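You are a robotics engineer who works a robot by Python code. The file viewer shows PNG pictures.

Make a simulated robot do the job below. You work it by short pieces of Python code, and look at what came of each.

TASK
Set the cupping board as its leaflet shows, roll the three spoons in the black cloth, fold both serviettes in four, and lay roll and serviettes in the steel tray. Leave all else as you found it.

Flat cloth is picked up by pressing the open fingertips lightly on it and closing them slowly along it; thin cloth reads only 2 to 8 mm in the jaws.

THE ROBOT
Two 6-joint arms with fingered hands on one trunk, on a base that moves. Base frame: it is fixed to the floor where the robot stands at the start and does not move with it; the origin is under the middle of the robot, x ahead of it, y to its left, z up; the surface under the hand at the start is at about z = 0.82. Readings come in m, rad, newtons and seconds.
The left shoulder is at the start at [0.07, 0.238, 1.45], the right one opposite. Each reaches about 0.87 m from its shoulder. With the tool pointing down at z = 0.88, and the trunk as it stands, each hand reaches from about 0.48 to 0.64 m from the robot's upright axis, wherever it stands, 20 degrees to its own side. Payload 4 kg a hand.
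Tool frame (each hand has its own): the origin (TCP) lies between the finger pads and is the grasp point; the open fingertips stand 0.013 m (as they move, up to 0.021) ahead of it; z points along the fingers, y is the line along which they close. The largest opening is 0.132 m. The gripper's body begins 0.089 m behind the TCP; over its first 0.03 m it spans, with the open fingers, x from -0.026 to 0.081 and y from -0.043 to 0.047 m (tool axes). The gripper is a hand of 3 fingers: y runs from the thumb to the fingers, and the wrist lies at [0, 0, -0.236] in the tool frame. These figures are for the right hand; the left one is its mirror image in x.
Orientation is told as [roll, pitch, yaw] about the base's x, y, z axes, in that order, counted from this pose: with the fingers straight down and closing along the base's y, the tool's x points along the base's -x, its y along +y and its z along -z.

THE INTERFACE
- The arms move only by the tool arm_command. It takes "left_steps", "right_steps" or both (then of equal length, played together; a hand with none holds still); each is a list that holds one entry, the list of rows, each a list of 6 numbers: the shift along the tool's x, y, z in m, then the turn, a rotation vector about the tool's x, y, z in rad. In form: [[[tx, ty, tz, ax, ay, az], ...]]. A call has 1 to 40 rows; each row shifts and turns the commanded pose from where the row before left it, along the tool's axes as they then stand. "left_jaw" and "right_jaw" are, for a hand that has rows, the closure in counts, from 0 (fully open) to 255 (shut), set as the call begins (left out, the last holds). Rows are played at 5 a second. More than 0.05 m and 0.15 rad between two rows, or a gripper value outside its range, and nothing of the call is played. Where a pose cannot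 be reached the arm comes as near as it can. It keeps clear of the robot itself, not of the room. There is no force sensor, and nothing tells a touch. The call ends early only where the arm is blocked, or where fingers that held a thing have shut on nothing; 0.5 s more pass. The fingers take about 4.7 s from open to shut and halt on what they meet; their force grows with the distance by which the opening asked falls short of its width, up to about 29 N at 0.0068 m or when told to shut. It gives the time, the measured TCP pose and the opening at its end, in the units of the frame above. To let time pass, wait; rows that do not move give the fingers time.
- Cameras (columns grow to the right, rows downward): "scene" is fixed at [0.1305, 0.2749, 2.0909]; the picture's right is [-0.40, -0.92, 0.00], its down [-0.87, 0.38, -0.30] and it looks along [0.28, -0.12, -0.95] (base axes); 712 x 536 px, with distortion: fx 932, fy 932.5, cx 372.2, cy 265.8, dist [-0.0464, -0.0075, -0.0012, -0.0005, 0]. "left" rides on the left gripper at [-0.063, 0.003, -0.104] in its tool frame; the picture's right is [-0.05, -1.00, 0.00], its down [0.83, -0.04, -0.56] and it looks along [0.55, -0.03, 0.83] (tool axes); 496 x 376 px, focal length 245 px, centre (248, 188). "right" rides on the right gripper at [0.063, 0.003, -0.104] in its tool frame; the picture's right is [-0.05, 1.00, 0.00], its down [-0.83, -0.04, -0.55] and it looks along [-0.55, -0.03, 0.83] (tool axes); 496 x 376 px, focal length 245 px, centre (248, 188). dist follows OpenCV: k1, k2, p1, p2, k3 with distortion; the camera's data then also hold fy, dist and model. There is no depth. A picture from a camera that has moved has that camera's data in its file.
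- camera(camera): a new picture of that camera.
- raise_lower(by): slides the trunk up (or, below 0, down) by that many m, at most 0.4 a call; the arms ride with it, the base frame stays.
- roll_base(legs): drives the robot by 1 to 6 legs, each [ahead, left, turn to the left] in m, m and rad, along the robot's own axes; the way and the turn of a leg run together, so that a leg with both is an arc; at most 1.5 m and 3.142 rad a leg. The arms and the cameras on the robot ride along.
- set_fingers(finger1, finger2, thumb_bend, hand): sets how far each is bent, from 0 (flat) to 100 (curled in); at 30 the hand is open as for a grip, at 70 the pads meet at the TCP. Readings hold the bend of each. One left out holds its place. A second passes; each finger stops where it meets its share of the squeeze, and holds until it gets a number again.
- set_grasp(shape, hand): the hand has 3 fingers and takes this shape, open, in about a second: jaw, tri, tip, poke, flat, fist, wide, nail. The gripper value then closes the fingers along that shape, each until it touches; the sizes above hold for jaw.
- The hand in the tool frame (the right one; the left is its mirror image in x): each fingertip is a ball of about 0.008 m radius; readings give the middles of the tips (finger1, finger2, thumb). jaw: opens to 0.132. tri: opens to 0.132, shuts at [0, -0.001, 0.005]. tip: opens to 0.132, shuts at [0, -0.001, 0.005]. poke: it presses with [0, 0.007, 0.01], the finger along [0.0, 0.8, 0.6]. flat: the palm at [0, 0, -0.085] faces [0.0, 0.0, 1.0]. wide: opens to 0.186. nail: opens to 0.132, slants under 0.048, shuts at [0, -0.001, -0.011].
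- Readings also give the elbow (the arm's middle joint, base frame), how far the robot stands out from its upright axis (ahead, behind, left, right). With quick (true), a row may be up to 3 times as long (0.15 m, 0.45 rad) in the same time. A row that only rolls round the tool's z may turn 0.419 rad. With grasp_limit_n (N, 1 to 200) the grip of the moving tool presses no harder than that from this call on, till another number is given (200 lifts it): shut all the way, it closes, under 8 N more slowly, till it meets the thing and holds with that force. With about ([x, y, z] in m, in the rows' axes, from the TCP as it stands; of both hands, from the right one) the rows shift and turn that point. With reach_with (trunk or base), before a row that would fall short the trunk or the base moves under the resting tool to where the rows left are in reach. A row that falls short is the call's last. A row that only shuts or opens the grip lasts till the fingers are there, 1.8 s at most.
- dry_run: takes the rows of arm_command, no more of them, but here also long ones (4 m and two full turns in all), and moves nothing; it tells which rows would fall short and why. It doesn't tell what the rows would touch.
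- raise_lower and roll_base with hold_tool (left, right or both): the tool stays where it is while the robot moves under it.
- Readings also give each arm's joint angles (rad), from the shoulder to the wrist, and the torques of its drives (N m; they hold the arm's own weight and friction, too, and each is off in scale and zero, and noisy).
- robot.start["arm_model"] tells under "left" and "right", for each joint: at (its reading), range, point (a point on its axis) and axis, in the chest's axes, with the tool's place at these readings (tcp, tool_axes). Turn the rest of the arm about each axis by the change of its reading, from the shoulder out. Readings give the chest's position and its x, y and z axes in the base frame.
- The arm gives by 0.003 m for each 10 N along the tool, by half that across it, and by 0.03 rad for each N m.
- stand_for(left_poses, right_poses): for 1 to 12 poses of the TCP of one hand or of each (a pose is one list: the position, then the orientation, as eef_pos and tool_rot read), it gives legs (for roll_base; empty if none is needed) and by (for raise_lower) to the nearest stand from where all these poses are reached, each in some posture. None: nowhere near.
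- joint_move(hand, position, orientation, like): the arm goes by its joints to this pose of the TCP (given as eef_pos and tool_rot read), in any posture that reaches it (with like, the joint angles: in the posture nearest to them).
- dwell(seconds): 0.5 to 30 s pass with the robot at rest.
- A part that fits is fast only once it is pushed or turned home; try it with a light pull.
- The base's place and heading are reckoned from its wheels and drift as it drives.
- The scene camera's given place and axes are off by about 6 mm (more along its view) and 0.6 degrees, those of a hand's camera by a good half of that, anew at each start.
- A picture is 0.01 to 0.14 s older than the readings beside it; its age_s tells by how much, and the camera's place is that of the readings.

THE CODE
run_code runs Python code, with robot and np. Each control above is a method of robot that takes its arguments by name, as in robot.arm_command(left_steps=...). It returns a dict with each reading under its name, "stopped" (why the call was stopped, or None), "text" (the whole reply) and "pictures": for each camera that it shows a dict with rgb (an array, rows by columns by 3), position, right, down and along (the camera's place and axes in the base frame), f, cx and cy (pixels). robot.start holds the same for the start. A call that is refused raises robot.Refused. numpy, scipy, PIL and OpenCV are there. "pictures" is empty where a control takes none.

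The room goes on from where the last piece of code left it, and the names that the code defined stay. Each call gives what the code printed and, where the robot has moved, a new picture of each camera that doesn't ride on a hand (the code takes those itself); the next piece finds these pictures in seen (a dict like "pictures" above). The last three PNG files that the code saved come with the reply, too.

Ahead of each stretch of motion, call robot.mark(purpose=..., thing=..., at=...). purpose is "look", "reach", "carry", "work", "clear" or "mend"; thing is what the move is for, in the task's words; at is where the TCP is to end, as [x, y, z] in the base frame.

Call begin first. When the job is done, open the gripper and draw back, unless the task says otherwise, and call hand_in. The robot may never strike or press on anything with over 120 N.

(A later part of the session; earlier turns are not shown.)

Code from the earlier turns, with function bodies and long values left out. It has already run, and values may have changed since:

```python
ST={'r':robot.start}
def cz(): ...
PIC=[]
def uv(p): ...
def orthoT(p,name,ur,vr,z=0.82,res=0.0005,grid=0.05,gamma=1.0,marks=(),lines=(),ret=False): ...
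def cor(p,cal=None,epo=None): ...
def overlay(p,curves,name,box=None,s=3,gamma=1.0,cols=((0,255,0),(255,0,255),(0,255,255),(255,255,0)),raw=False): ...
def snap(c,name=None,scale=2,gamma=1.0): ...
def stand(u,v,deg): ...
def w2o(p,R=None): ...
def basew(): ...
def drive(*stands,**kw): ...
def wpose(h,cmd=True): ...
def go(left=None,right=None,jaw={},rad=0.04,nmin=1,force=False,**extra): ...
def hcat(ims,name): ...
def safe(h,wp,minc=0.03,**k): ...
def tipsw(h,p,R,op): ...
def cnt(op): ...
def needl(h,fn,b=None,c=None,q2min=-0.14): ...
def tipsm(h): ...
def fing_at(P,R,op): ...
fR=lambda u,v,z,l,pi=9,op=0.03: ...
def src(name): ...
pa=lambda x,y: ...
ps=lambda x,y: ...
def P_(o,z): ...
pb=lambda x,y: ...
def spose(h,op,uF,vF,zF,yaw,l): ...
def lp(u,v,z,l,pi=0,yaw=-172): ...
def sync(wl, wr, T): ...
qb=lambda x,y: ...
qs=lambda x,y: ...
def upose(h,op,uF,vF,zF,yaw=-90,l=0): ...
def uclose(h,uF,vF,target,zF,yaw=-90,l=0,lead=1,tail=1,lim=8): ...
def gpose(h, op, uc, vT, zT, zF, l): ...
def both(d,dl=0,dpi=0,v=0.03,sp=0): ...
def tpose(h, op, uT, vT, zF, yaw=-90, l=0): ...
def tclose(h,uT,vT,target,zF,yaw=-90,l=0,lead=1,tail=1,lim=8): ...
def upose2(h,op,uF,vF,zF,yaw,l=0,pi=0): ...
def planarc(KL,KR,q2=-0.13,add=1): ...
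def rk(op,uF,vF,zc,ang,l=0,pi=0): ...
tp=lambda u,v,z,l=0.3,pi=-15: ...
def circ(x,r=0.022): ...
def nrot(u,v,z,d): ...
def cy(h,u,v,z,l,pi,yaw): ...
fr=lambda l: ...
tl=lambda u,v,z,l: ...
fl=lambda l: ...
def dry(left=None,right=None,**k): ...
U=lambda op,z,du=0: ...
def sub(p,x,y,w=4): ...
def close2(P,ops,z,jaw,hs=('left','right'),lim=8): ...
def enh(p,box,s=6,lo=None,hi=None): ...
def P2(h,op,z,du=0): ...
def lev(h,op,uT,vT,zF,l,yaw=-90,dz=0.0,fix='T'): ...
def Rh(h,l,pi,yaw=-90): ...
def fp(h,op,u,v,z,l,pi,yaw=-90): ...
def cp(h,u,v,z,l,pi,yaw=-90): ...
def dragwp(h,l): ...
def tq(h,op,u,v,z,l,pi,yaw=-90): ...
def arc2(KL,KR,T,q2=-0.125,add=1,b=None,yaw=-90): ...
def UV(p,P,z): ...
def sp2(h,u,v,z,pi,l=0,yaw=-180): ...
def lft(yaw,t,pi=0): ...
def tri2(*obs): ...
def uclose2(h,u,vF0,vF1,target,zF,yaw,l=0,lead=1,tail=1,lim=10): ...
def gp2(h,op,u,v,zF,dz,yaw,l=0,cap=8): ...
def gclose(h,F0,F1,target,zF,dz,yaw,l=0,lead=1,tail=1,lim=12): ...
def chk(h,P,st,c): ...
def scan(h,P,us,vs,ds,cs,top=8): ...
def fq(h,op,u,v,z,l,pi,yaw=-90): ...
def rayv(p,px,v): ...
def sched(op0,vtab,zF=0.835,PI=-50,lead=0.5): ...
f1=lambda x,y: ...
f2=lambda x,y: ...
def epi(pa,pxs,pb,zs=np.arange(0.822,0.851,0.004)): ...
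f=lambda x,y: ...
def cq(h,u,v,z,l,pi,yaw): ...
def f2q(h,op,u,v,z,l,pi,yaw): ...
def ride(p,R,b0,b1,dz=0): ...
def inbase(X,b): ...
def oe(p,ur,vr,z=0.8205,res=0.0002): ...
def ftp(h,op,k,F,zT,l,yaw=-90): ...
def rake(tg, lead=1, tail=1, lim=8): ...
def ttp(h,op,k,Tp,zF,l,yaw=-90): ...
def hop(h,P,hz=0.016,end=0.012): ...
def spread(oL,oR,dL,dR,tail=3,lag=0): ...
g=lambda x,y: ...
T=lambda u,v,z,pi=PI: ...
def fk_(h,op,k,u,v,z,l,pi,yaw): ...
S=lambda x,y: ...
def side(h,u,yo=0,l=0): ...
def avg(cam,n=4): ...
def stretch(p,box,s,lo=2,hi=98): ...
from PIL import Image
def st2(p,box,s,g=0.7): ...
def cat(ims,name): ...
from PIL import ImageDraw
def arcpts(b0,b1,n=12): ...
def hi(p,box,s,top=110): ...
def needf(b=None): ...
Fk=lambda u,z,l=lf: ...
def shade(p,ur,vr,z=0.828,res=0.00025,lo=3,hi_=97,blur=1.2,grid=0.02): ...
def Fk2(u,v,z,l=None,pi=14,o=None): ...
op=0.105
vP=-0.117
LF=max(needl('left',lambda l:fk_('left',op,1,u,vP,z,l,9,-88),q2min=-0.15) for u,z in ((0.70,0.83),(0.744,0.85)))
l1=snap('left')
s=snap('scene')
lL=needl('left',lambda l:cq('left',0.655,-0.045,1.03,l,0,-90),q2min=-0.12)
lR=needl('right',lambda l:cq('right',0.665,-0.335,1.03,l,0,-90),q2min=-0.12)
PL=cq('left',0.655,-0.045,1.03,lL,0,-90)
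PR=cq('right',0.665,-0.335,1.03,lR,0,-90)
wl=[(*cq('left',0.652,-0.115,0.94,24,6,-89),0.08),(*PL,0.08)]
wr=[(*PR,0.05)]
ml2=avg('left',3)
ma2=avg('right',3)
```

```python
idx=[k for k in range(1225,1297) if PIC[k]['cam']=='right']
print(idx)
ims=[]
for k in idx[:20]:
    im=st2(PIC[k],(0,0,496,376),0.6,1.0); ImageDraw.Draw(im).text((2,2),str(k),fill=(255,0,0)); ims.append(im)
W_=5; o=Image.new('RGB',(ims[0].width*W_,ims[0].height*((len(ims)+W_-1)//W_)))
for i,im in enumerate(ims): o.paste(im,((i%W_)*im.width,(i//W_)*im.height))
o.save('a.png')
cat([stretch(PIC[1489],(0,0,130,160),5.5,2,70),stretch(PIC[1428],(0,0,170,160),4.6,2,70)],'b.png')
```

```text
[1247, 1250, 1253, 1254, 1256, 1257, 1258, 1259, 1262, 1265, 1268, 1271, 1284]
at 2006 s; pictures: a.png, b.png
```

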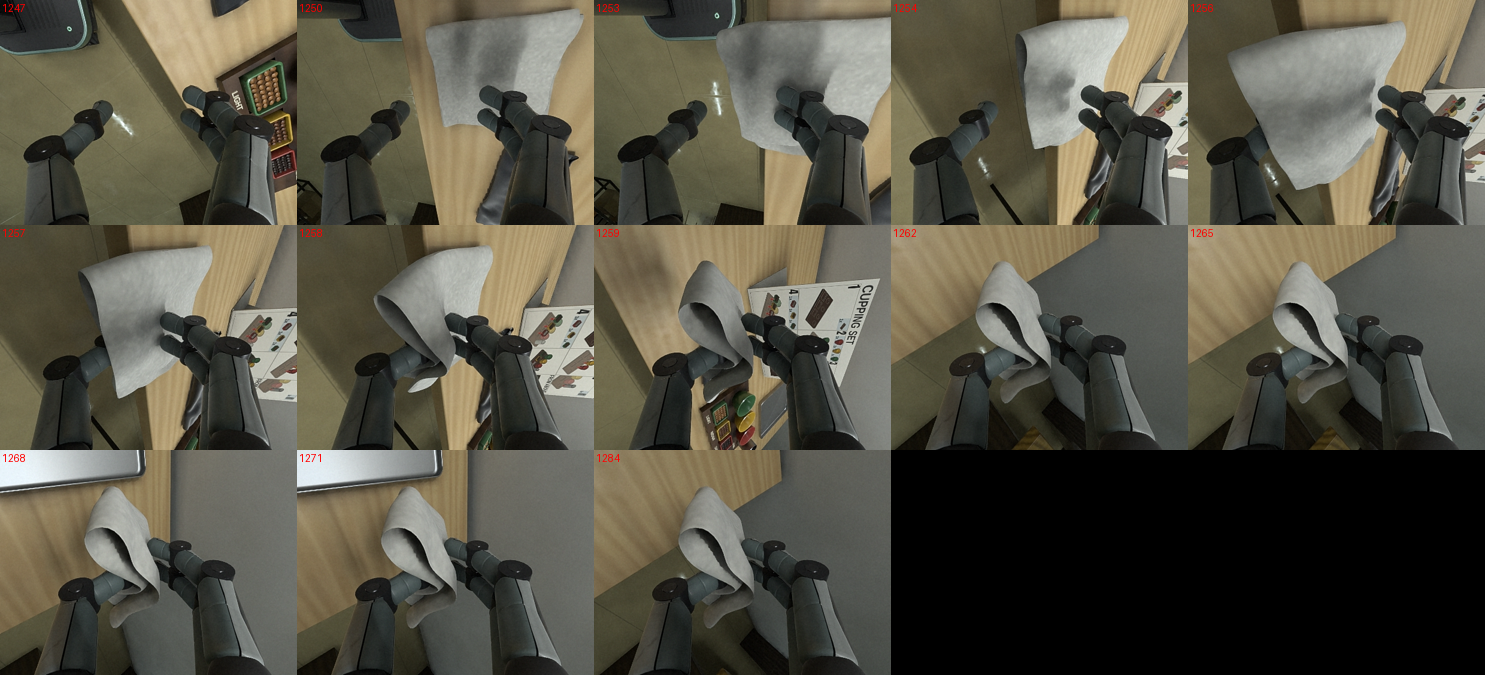

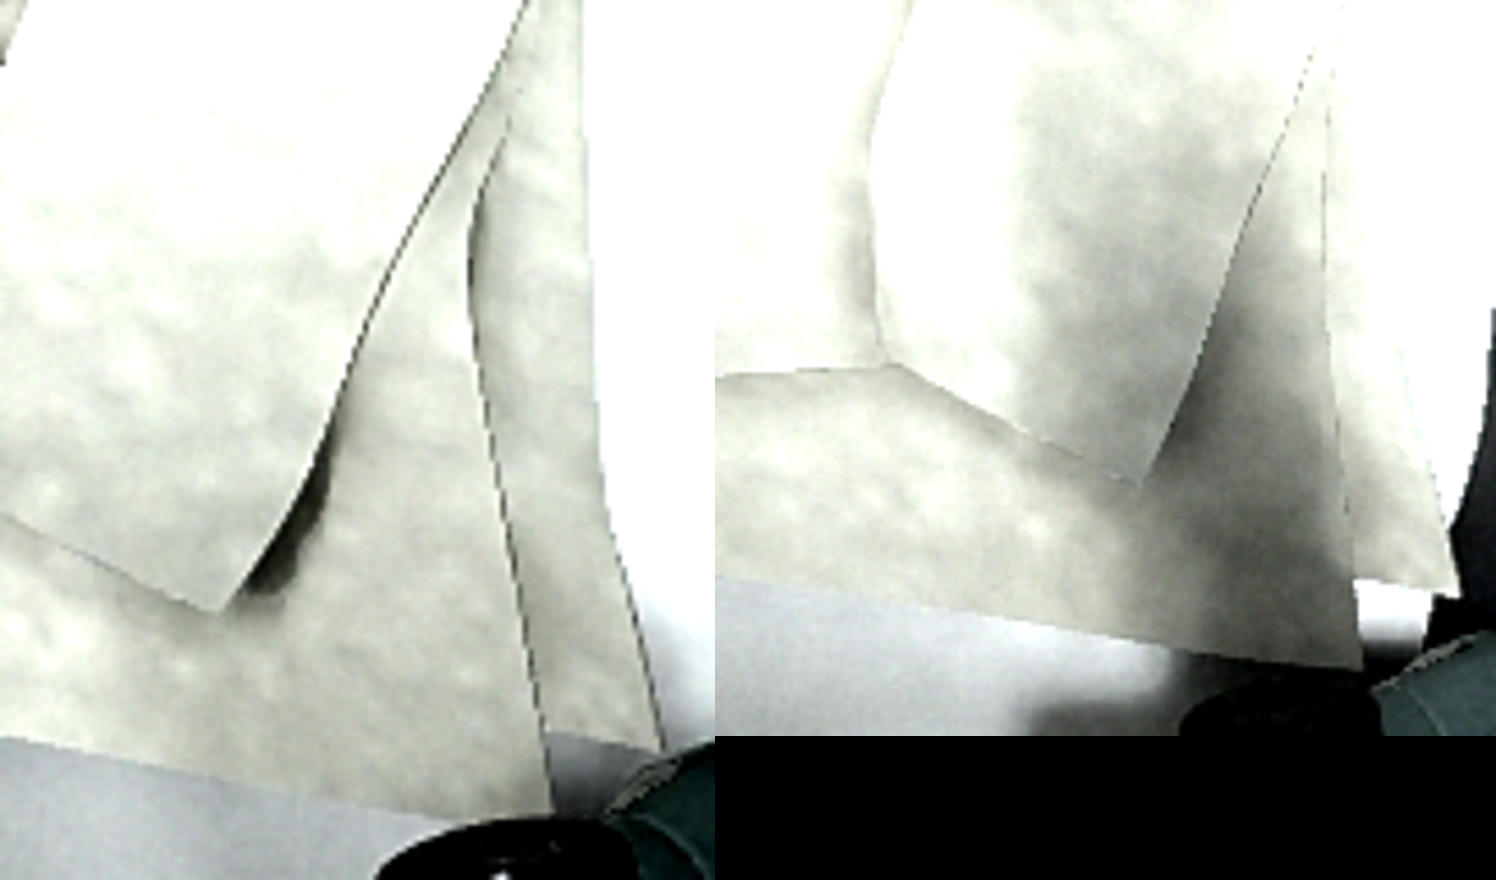

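```python
st5=stand(-0.12,-0.205,-0.5)
robot.mark(purpose='clear',thing='table',at=[float(x) for x in w2o(ride(*wpose('left'),basew(),st5)[0])])
drive(st5)
s=avg('scene',4); l_=snap('left'); a=snap('right')
overlay(s,[],'s.png',s=2,gamma=0.75)
overlay(s,[],'b.png',box=(425,0,712,180),s=5,gamma=0.6)
hcat([overlay(k,[],None,s=1.5,gamma=0.6) for k in (l_,a)],'a.png')
print(ST['r']['left_opening'],ST['r']['right_opening'],[k for k,p in enumerate(PIC[:6]) if p['cam']=='scene'])
```

```text
legs [[-0.335  0.001 -0.   ]] stopped None now [-0.1267 -0.2063] deg -0.4 ep 62 t 2008.9
pic scene 1513
pic scene 1514
pic scene 1515
pic scene 1516
pic left 1517
pic right 1518
0.1316 0.1318 [2, 3]
at 2009 s; pictures: scene, s.png, b.png, a.png
```

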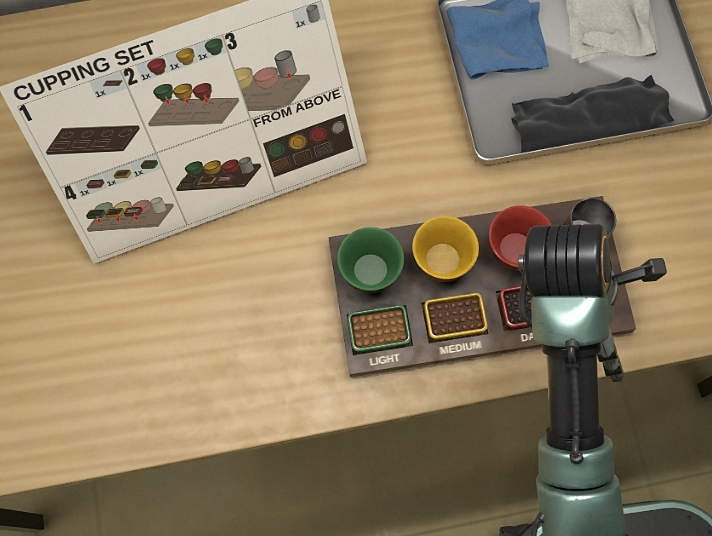

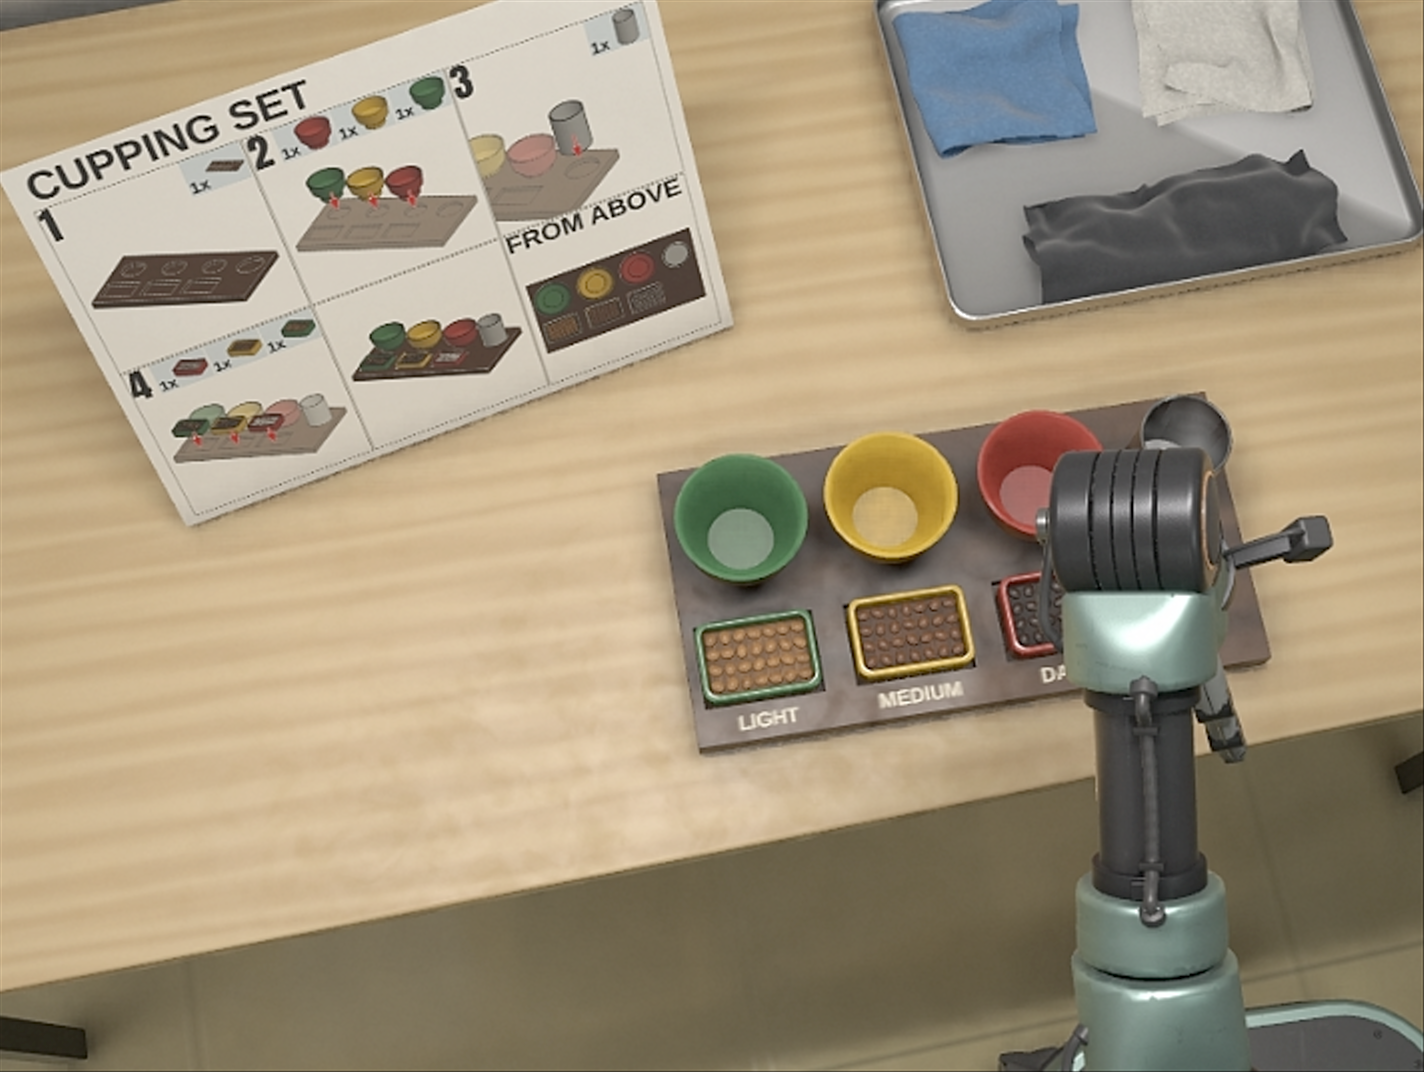

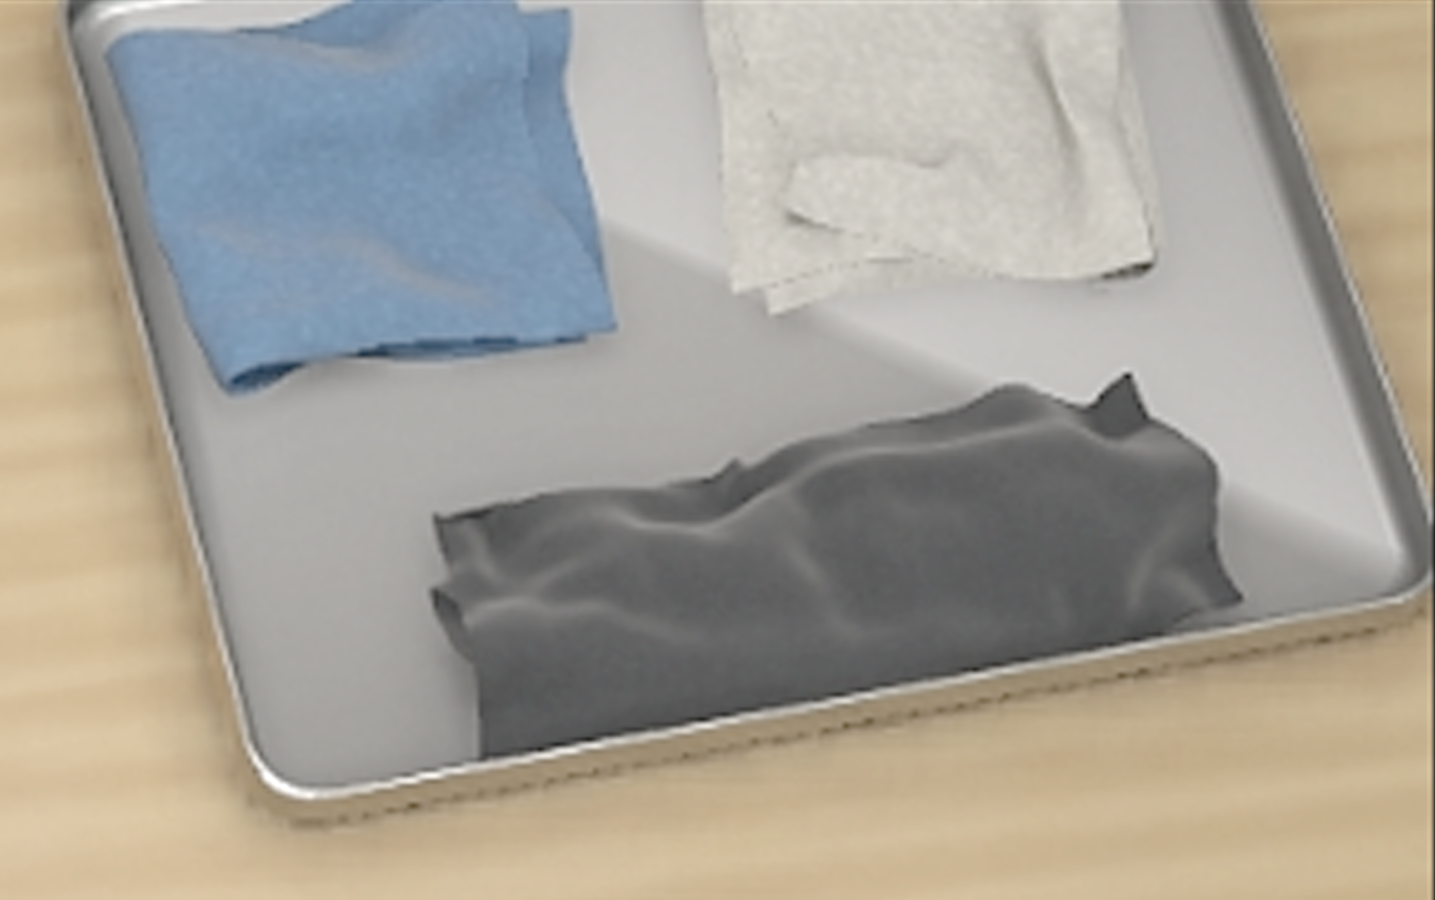

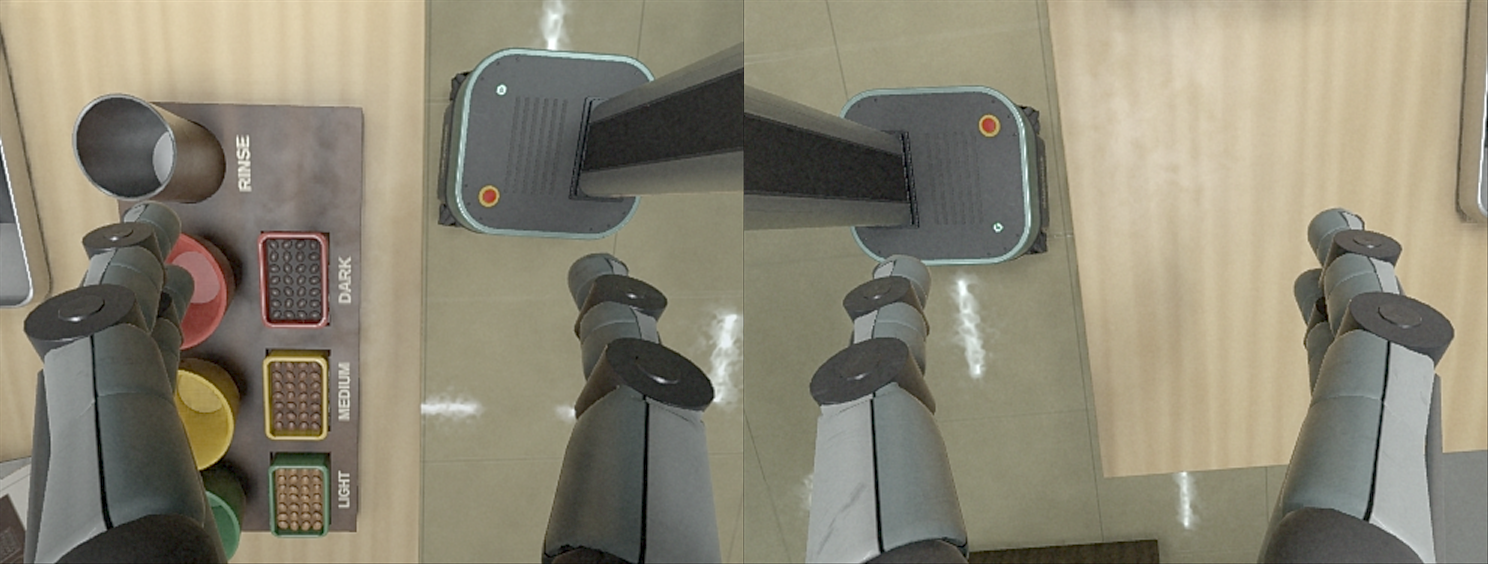

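```python
s0=PIC[2]
bl=(0.5*s0['rgb'].astype(float)+0.5*s['rgb'].astype(float)).astype(np.uint8)
Image.fromarray(np.concatenate([s0['rgb'],bl],1)).save('a.png')
```

```text
at 2009 s; pictures: a.png
```

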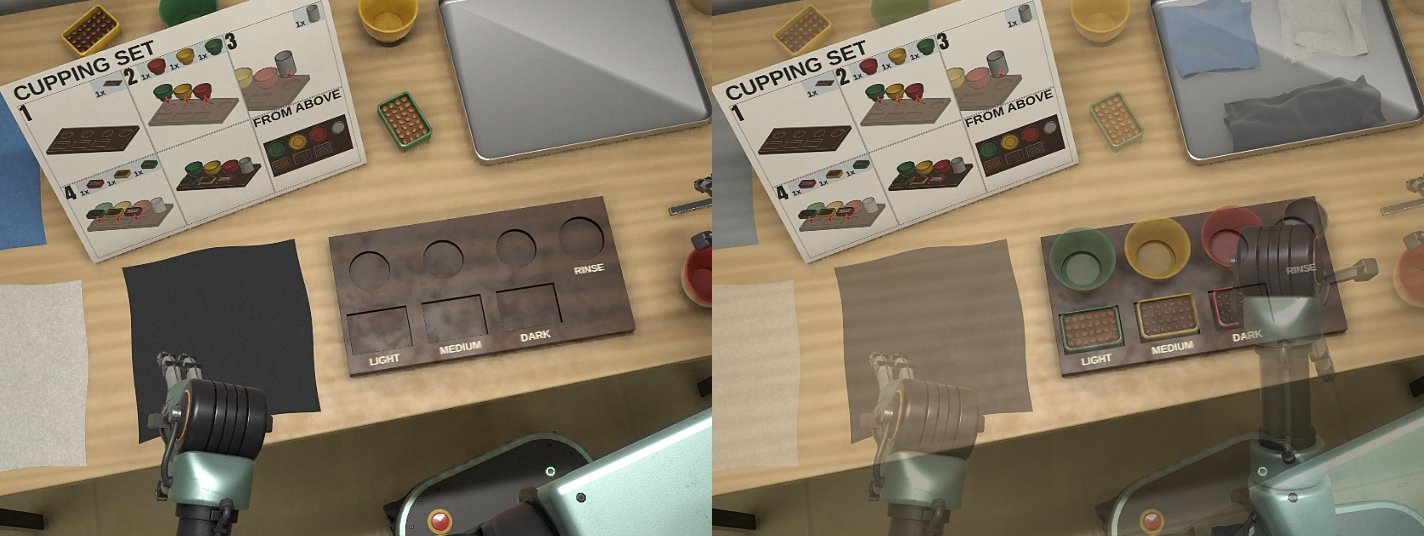

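Request:
hand_in()

```text
Handed in.
```

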